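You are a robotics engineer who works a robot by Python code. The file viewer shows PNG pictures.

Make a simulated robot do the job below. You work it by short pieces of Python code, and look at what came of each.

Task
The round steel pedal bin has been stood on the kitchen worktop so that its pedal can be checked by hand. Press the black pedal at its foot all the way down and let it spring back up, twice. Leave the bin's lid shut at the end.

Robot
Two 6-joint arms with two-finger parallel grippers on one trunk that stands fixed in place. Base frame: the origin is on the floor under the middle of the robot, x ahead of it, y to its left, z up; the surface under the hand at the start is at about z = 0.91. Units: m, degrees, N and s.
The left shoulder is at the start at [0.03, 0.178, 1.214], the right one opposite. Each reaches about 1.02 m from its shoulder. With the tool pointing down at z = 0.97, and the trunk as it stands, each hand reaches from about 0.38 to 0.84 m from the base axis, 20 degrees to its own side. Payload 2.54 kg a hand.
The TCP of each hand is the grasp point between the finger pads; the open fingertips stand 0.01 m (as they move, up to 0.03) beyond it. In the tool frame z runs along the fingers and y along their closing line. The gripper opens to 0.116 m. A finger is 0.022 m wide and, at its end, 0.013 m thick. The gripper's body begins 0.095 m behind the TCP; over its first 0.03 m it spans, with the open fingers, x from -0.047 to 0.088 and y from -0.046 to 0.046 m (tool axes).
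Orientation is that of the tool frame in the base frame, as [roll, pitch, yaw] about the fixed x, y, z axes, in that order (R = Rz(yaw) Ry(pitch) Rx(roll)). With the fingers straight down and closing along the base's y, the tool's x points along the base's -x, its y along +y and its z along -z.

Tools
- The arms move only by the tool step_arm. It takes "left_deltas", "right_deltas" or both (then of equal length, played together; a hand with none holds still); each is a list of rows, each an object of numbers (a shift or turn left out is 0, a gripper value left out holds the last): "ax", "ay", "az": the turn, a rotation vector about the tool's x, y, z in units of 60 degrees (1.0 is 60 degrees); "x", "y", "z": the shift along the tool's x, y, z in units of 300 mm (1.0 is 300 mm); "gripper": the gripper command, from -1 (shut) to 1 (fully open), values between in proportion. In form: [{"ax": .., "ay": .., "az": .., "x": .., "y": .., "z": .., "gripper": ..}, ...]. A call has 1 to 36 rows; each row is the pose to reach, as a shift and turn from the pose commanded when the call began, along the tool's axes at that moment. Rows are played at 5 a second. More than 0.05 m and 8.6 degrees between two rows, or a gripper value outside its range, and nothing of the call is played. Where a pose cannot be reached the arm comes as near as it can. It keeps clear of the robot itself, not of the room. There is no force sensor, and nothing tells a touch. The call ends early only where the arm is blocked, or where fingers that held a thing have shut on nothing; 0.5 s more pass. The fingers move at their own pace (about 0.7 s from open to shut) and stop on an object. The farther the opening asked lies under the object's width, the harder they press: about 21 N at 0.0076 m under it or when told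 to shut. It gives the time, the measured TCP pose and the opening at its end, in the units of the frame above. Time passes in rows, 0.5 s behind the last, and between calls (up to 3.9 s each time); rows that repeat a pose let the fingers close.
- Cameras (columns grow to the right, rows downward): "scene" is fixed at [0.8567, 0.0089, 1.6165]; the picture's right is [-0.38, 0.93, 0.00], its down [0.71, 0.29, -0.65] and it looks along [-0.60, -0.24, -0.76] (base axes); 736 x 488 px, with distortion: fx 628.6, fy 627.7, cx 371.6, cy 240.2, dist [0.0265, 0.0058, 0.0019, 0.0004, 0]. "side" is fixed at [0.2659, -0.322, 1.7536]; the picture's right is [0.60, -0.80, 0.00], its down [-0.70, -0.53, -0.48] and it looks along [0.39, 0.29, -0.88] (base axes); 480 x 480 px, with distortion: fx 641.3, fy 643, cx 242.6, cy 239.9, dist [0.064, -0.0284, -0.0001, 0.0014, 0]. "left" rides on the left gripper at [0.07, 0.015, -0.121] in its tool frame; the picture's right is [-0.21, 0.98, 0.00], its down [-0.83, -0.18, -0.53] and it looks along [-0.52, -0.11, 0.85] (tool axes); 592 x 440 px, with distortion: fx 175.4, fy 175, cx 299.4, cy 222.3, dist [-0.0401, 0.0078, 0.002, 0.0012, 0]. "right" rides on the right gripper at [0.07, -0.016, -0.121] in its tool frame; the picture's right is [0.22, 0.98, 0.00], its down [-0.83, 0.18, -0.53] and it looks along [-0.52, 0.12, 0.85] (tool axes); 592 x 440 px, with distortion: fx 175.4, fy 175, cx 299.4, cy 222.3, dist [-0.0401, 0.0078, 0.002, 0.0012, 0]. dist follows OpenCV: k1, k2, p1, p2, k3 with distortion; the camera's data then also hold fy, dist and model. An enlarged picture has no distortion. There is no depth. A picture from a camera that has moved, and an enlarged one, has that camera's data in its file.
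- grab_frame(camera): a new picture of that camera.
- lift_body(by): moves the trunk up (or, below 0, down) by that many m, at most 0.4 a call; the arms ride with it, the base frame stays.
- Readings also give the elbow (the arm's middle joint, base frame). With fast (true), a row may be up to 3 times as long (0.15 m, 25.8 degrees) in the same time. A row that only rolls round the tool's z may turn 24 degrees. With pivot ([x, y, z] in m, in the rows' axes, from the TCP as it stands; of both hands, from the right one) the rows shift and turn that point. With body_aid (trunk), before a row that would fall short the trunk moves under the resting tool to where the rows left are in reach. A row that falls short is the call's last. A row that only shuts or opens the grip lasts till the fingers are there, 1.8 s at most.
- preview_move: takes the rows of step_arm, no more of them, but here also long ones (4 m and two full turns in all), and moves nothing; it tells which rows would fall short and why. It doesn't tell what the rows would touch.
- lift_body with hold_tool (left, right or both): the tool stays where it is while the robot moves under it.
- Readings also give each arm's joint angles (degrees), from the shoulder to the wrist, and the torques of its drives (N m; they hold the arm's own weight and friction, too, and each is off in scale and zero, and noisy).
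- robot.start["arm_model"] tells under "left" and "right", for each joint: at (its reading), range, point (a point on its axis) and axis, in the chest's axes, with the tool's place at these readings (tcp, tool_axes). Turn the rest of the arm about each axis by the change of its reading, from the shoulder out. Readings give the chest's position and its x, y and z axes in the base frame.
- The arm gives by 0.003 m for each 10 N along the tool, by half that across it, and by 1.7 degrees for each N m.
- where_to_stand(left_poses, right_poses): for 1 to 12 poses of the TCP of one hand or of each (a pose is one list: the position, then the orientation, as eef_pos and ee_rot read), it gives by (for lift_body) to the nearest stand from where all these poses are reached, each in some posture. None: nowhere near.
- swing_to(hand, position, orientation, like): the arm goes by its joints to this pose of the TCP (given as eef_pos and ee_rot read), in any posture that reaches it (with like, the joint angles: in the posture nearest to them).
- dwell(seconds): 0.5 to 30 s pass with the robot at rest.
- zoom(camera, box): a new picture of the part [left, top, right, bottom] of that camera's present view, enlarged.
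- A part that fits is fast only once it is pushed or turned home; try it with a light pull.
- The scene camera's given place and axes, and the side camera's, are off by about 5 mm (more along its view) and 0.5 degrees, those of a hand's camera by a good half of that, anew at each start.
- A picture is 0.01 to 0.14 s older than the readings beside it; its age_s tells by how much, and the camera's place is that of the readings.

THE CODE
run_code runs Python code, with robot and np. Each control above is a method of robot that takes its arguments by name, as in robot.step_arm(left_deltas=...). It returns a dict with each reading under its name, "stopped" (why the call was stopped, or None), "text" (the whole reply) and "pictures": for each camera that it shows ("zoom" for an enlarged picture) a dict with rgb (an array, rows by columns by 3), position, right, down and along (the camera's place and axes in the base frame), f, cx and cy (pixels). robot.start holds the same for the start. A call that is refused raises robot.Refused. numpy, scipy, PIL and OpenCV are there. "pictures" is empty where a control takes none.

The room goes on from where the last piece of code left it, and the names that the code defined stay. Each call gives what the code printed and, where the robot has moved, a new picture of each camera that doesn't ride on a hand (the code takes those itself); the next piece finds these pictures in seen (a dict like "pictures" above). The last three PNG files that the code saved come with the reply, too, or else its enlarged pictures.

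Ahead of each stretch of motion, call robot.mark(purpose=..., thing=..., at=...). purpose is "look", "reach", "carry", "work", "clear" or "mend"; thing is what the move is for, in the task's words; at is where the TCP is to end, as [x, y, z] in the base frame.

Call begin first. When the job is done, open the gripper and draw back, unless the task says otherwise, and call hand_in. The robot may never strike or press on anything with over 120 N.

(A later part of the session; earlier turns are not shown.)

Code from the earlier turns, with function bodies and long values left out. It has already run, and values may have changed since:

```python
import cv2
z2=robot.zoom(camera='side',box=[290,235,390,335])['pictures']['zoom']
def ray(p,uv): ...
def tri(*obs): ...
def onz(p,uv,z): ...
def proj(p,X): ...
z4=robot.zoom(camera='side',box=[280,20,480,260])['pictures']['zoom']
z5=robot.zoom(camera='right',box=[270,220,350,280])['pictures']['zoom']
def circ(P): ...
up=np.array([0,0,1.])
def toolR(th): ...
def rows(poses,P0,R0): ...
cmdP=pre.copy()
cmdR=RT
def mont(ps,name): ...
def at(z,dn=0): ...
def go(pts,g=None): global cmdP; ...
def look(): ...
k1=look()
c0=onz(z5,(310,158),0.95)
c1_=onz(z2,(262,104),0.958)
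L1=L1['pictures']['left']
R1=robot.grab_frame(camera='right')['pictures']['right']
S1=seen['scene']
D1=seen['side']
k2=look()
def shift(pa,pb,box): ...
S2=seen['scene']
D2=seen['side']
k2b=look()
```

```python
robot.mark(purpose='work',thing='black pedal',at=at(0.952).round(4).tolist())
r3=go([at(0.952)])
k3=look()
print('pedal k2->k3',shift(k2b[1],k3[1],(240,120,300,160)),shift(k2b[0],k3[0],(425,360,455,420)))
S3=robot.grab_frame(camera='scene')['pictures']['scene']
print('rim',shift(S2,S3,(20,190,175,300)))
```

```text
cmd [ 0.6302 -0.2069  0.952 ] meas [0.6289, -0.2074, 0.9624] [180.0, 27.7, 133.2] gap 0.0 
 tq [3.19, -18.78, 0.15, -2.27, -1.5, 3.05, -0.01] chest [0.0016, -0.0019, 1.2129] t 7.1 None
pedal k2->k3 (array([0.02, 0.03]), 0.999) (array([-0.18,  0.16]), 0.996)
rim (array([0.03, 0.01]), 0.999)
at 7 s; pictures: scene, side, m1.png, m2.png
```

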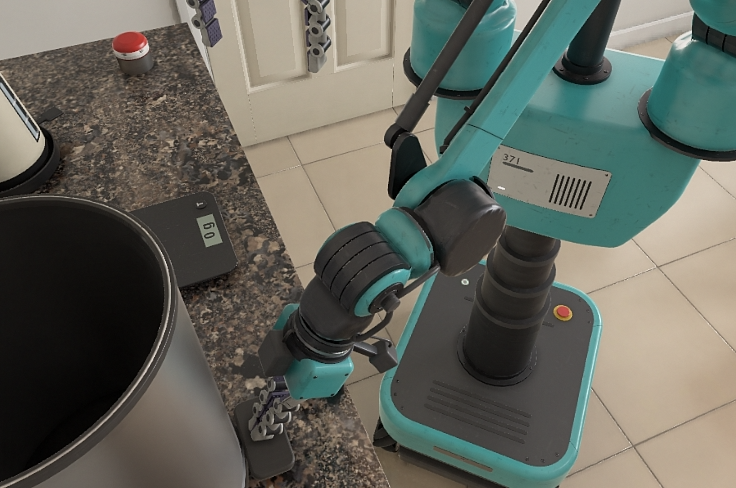

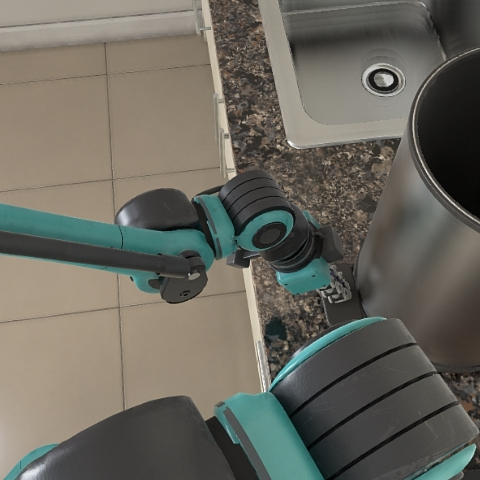

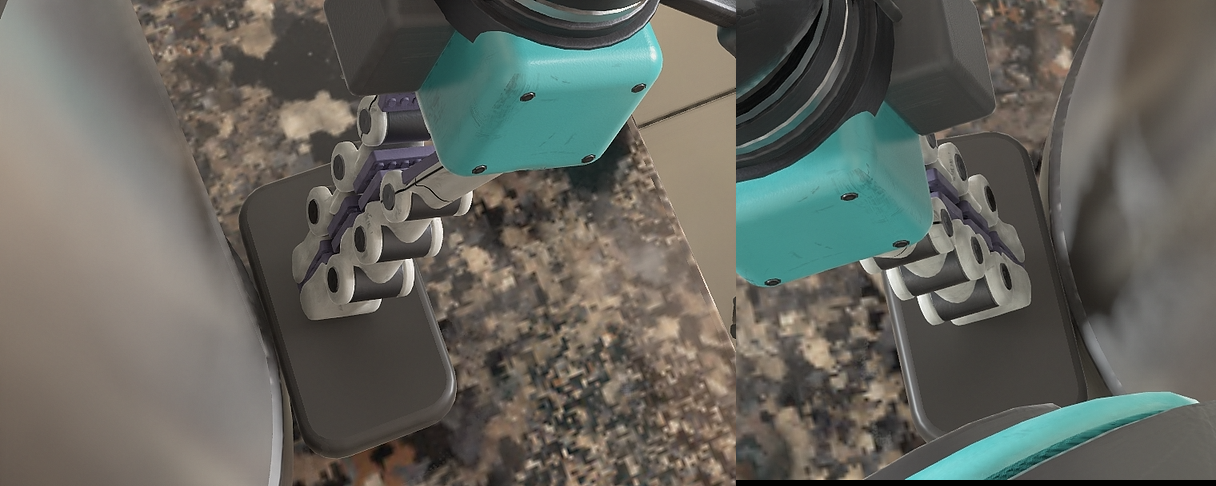

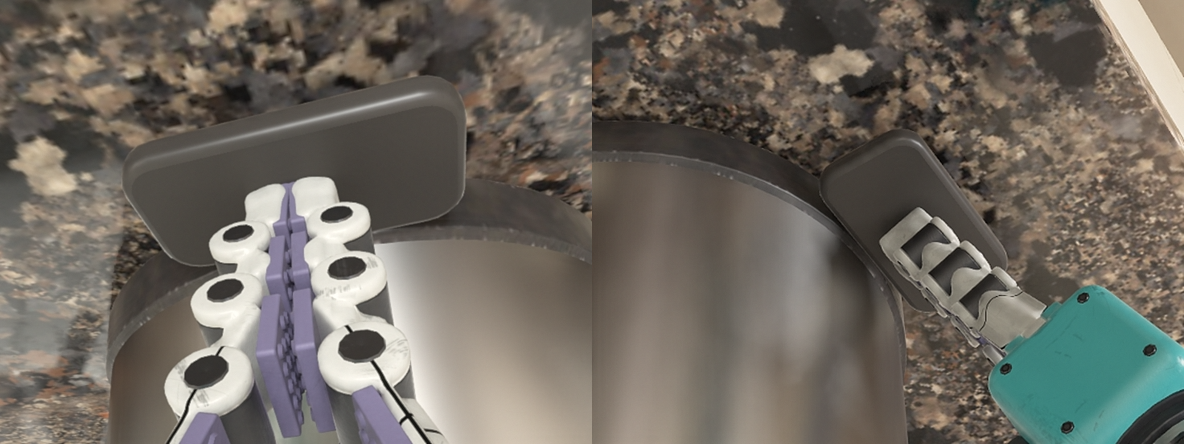

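```python
robot.mark(purpose='work',thing='black pedal',at=at(0.993).round(4).tolist())
r4=go([at(0.958),at(0.966),at(0.974),at(0.982),at(0.989),at(0.993)])
k4=look()
print('pedal vs start',shift(z2,k4[1],(180,330,260,395)))
```

```text
cmd [ 0.6302 -0.2069  0.993 ] meas [0.6281, -0.2055, 0.9924] [179.8, 26.8, 133.0] gap 0.0 
 tq [0.1, -23.82, 0.57, -10.09, 0.35, -1.03, 0.12] chest [0.0029, -0.001, 1.2129] t 8.8 None
pedal vs start (array([ 0.09, -0.12]), 0.992)
at 9 s; pictures: scene, side, m1.png, m2.png
```

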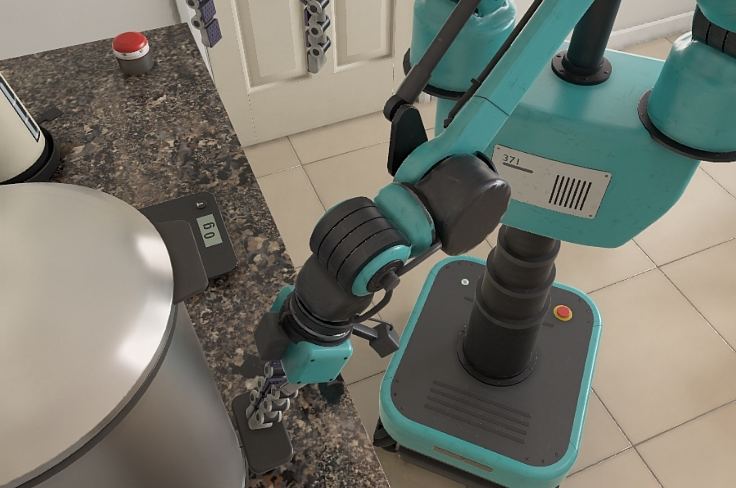

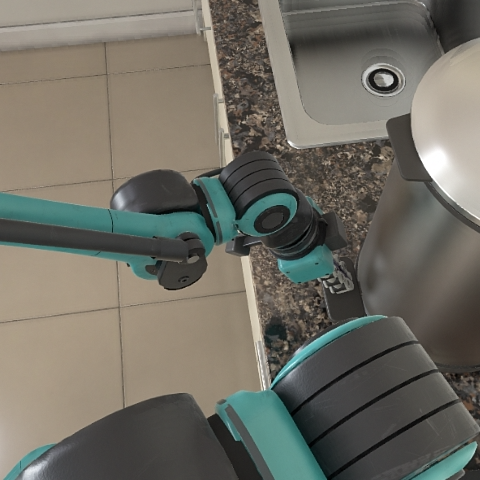

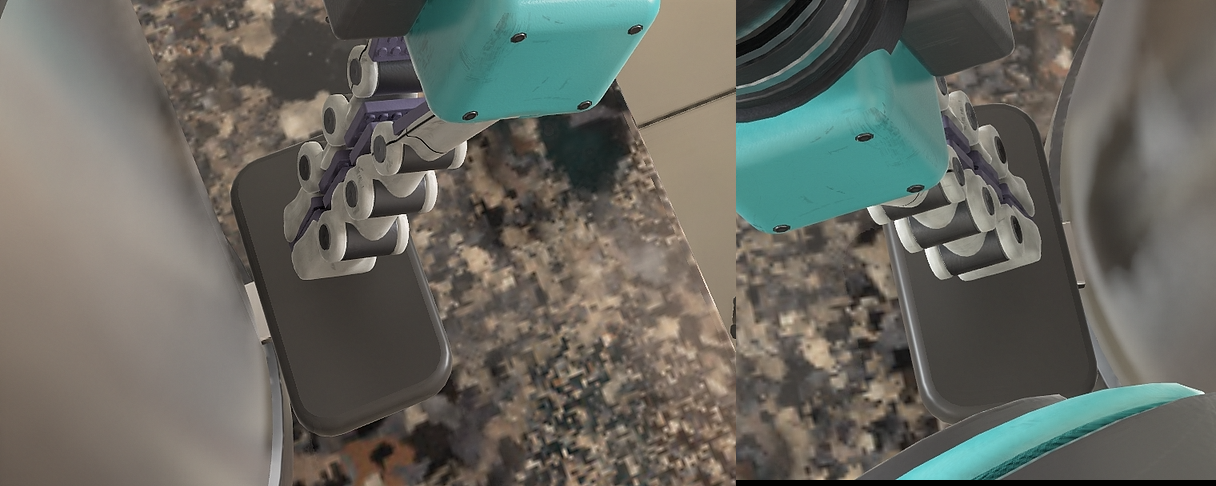

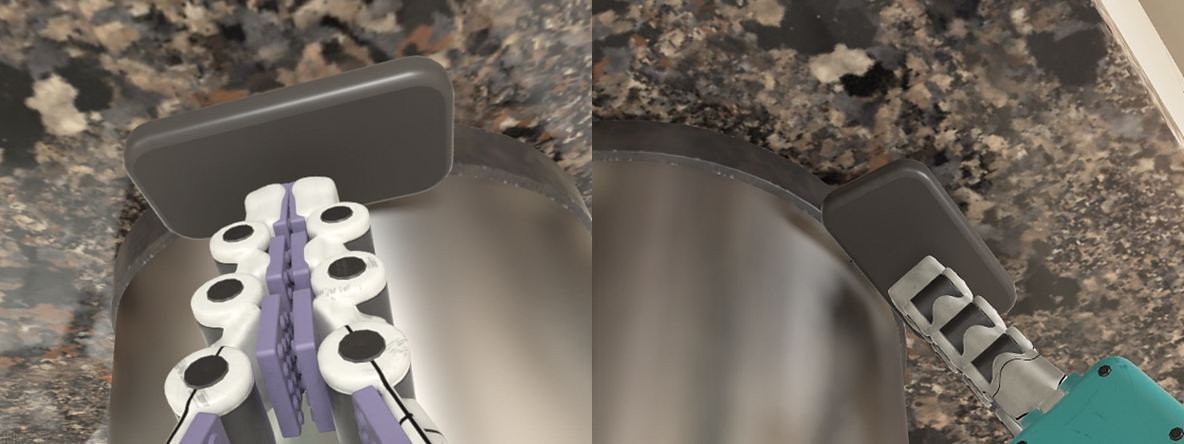

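```python
robot.mark(purpose='work',thing='black pedal',at=at(0.954).round(4).tolist())
r5=go([at(0.988),at(0.981),at(0.974),at(0.967),at(0.961),at(0.957),at(0.954)])
k5=look()
print('pedal vs stop',shift(k3[1],k5[1],(240,120,300,160)),shift(k3[0],k5[0],(425,360,455,420)))
```

```text
cmd [ 0.6302 -0.2069  0.954 ] meas [0.6282, -0.2055, 0.9636] [179.8, 27.4, 133.1] gap 0.0 
 tq [0.49, -19.44, 0.78, -3.63, -0.46, 2.32, 0.07] chest [-0.0003, -0.0012, 1.213] t 10.6 None
pedal vs stop (array([0.02, 0.01]), 0.999) (array([-0.24,  0.15]), 0.996)
at 11 s; pictures: scene, side, m1.png, m2.png
```

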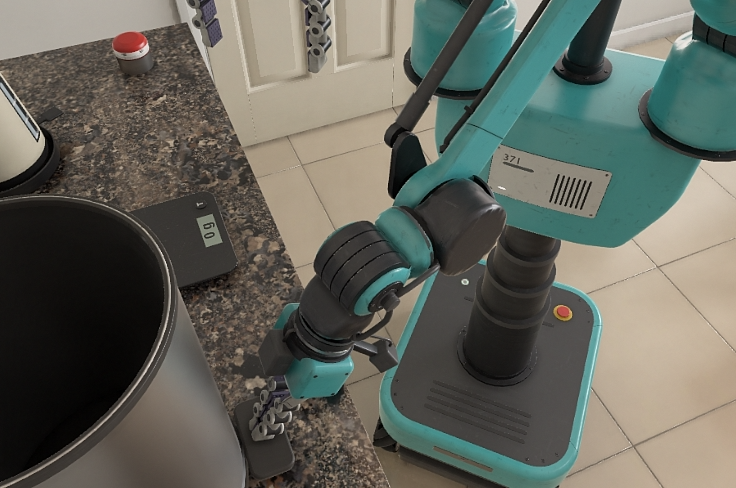

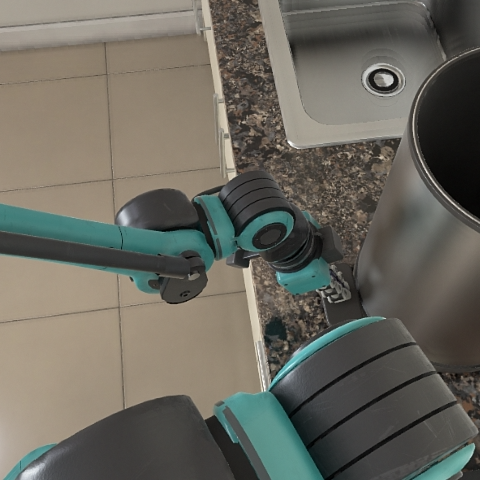

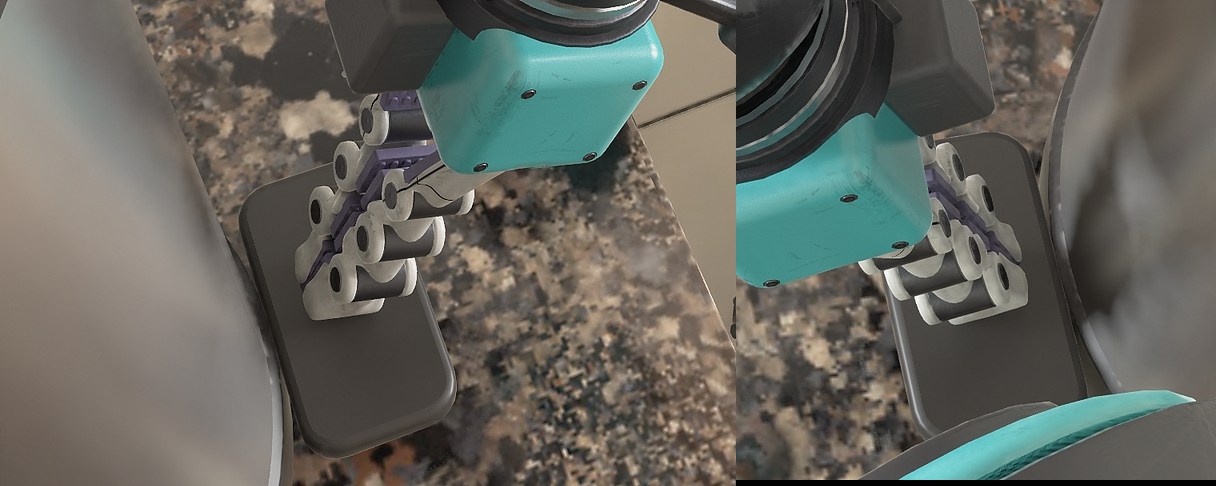

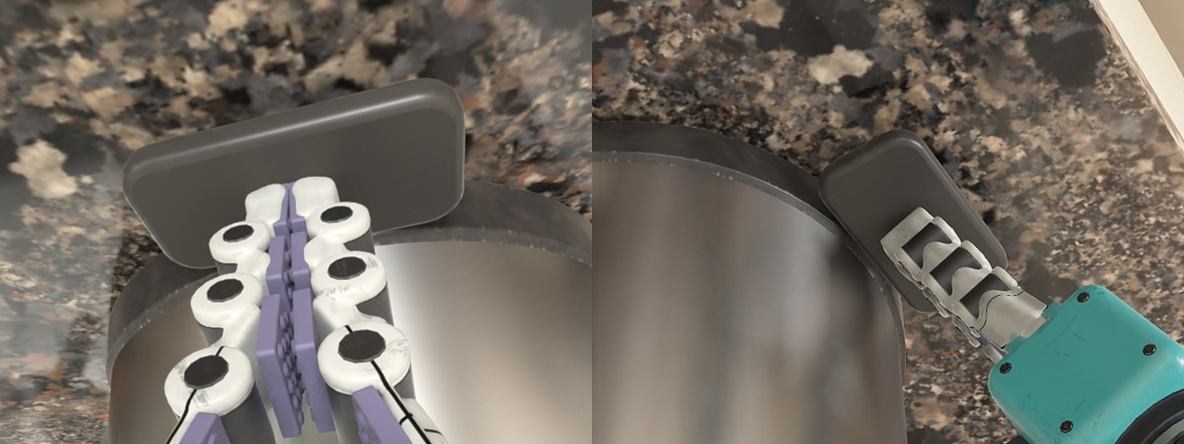

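```python
pts=[(at(0.959),None),(at(0.966),None),(at(0.974),None),(at(0.983),None),(at(0.996,0.002),None),(at(1.014,0.011),None),(at(1.036,0.030),-0.6),(at(1.058,0.056),0.0),(at(1.078,0.085),0.6),(at(1.093,0.109),1),(at(1.10,0.12),1)]
rw=rows([(p,cmdR,g) for p,g in pts],cmdP,cmdR)
pv=robot.preview_move(left_deltas=rw)['text'];print(pv)
if 'every row is in reach' in pv:
    robot.mark(purpose='clear',thing='black pedal',at=pts[-1][0].round(4).tolist())
    r6=robot.step_arm(left_deltas=rw);cmdP=pts[-1][0]
    print(r6['text'])
    e1=robot.zoom(camera='side',box=[290,235,390,335])['pictures']['zoom']
    e2=robot.zoom(camera='side',box=[280,20,480,260])['pictures']['zoom']
    print('pedal vs start',shift(z2,e1,(180,330,260,395)),'lid tab vs start',shift(z4,e2,(270,180,380,330)))
```

```text
every row is in reach
time_s: 13.2
left_eef_pos: [0.5469, -0.1189, 1.0993]
left_ee_rot: [-180.0, 26.8, 133.2]
left_finger_gap: 0.1156
left_joint angles: [-26.2, 24.1, 0.0, 131.6, 10.0, 64.8, -22.8]
left_joint torques: [0.51, -17.85, 0.55, -9.99, 0.25, -0.79, 0.15]
left_elbow: [0.1569, 0.1118, 1.5396]
right_eef_pos: [0.3498, -0.3238, 1.2358]
right_ee_rot: [179.9, -0.1, -180.0]
right_finger_gap: 0.1159
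right_joint angles: [24.4, -11.0, 0.0, 104.1, 0.0, 90.0, -24.4]
right_joint torques: [-0.44, -8.13, 0.54, -11.86, -0.08, -0.11, 0.12]
right_elbow: [-0.0303, -0.1518, 1.5608]
left joints allow a turn about the tool's z of: [150.0, -190.0]
trunk travel left (down, up): [-0.262, 0.278]
chest position: [0.003, -0.0011, 1.2135]
chest axes: [[1.0, 0.0, -0.002], [0.0, 1.0, 0.0008], [0.002, -0.0008, 1.0]]
pedal vs start (array([ 0.21, -0.01]), 0.995) lid tab vs start (array([-0.03,  0.06]), 0.998)
at 13 s; pictures: scene, side, 062_zoom.png, 063_zoom.png
```

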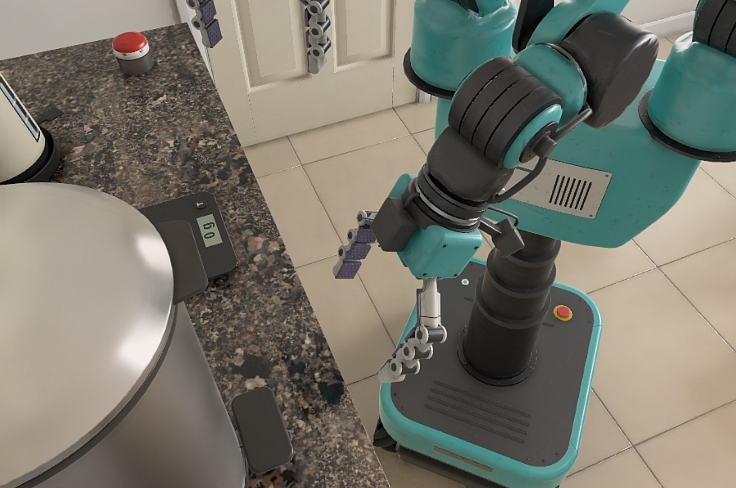

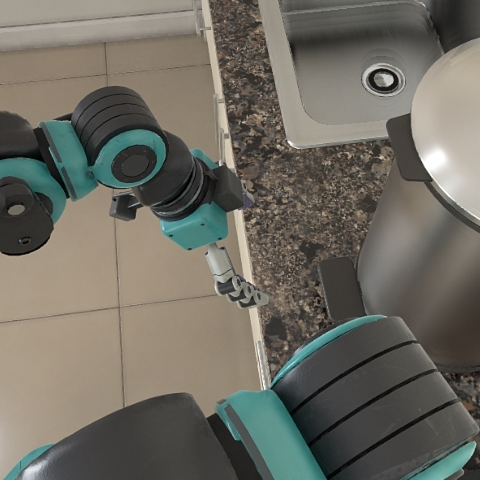

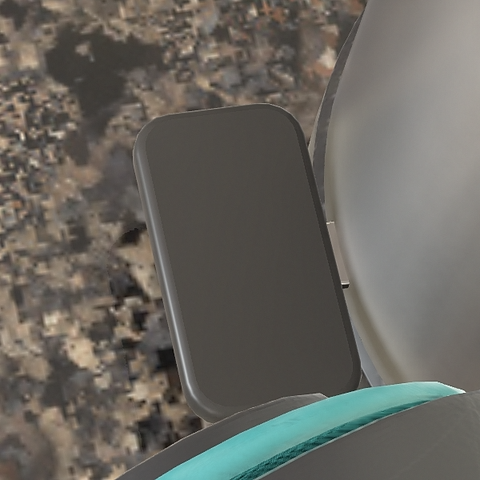

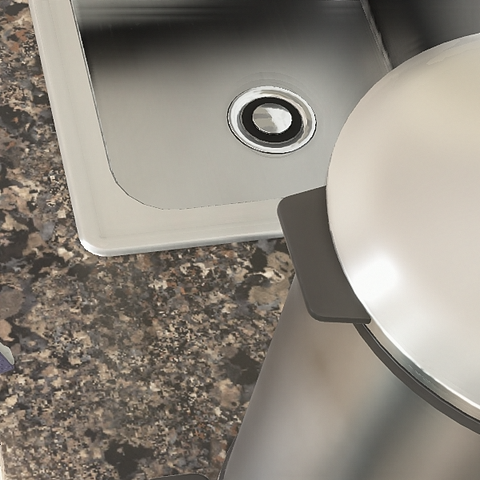

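Request:
hand_in()

```text
Handed in.
```

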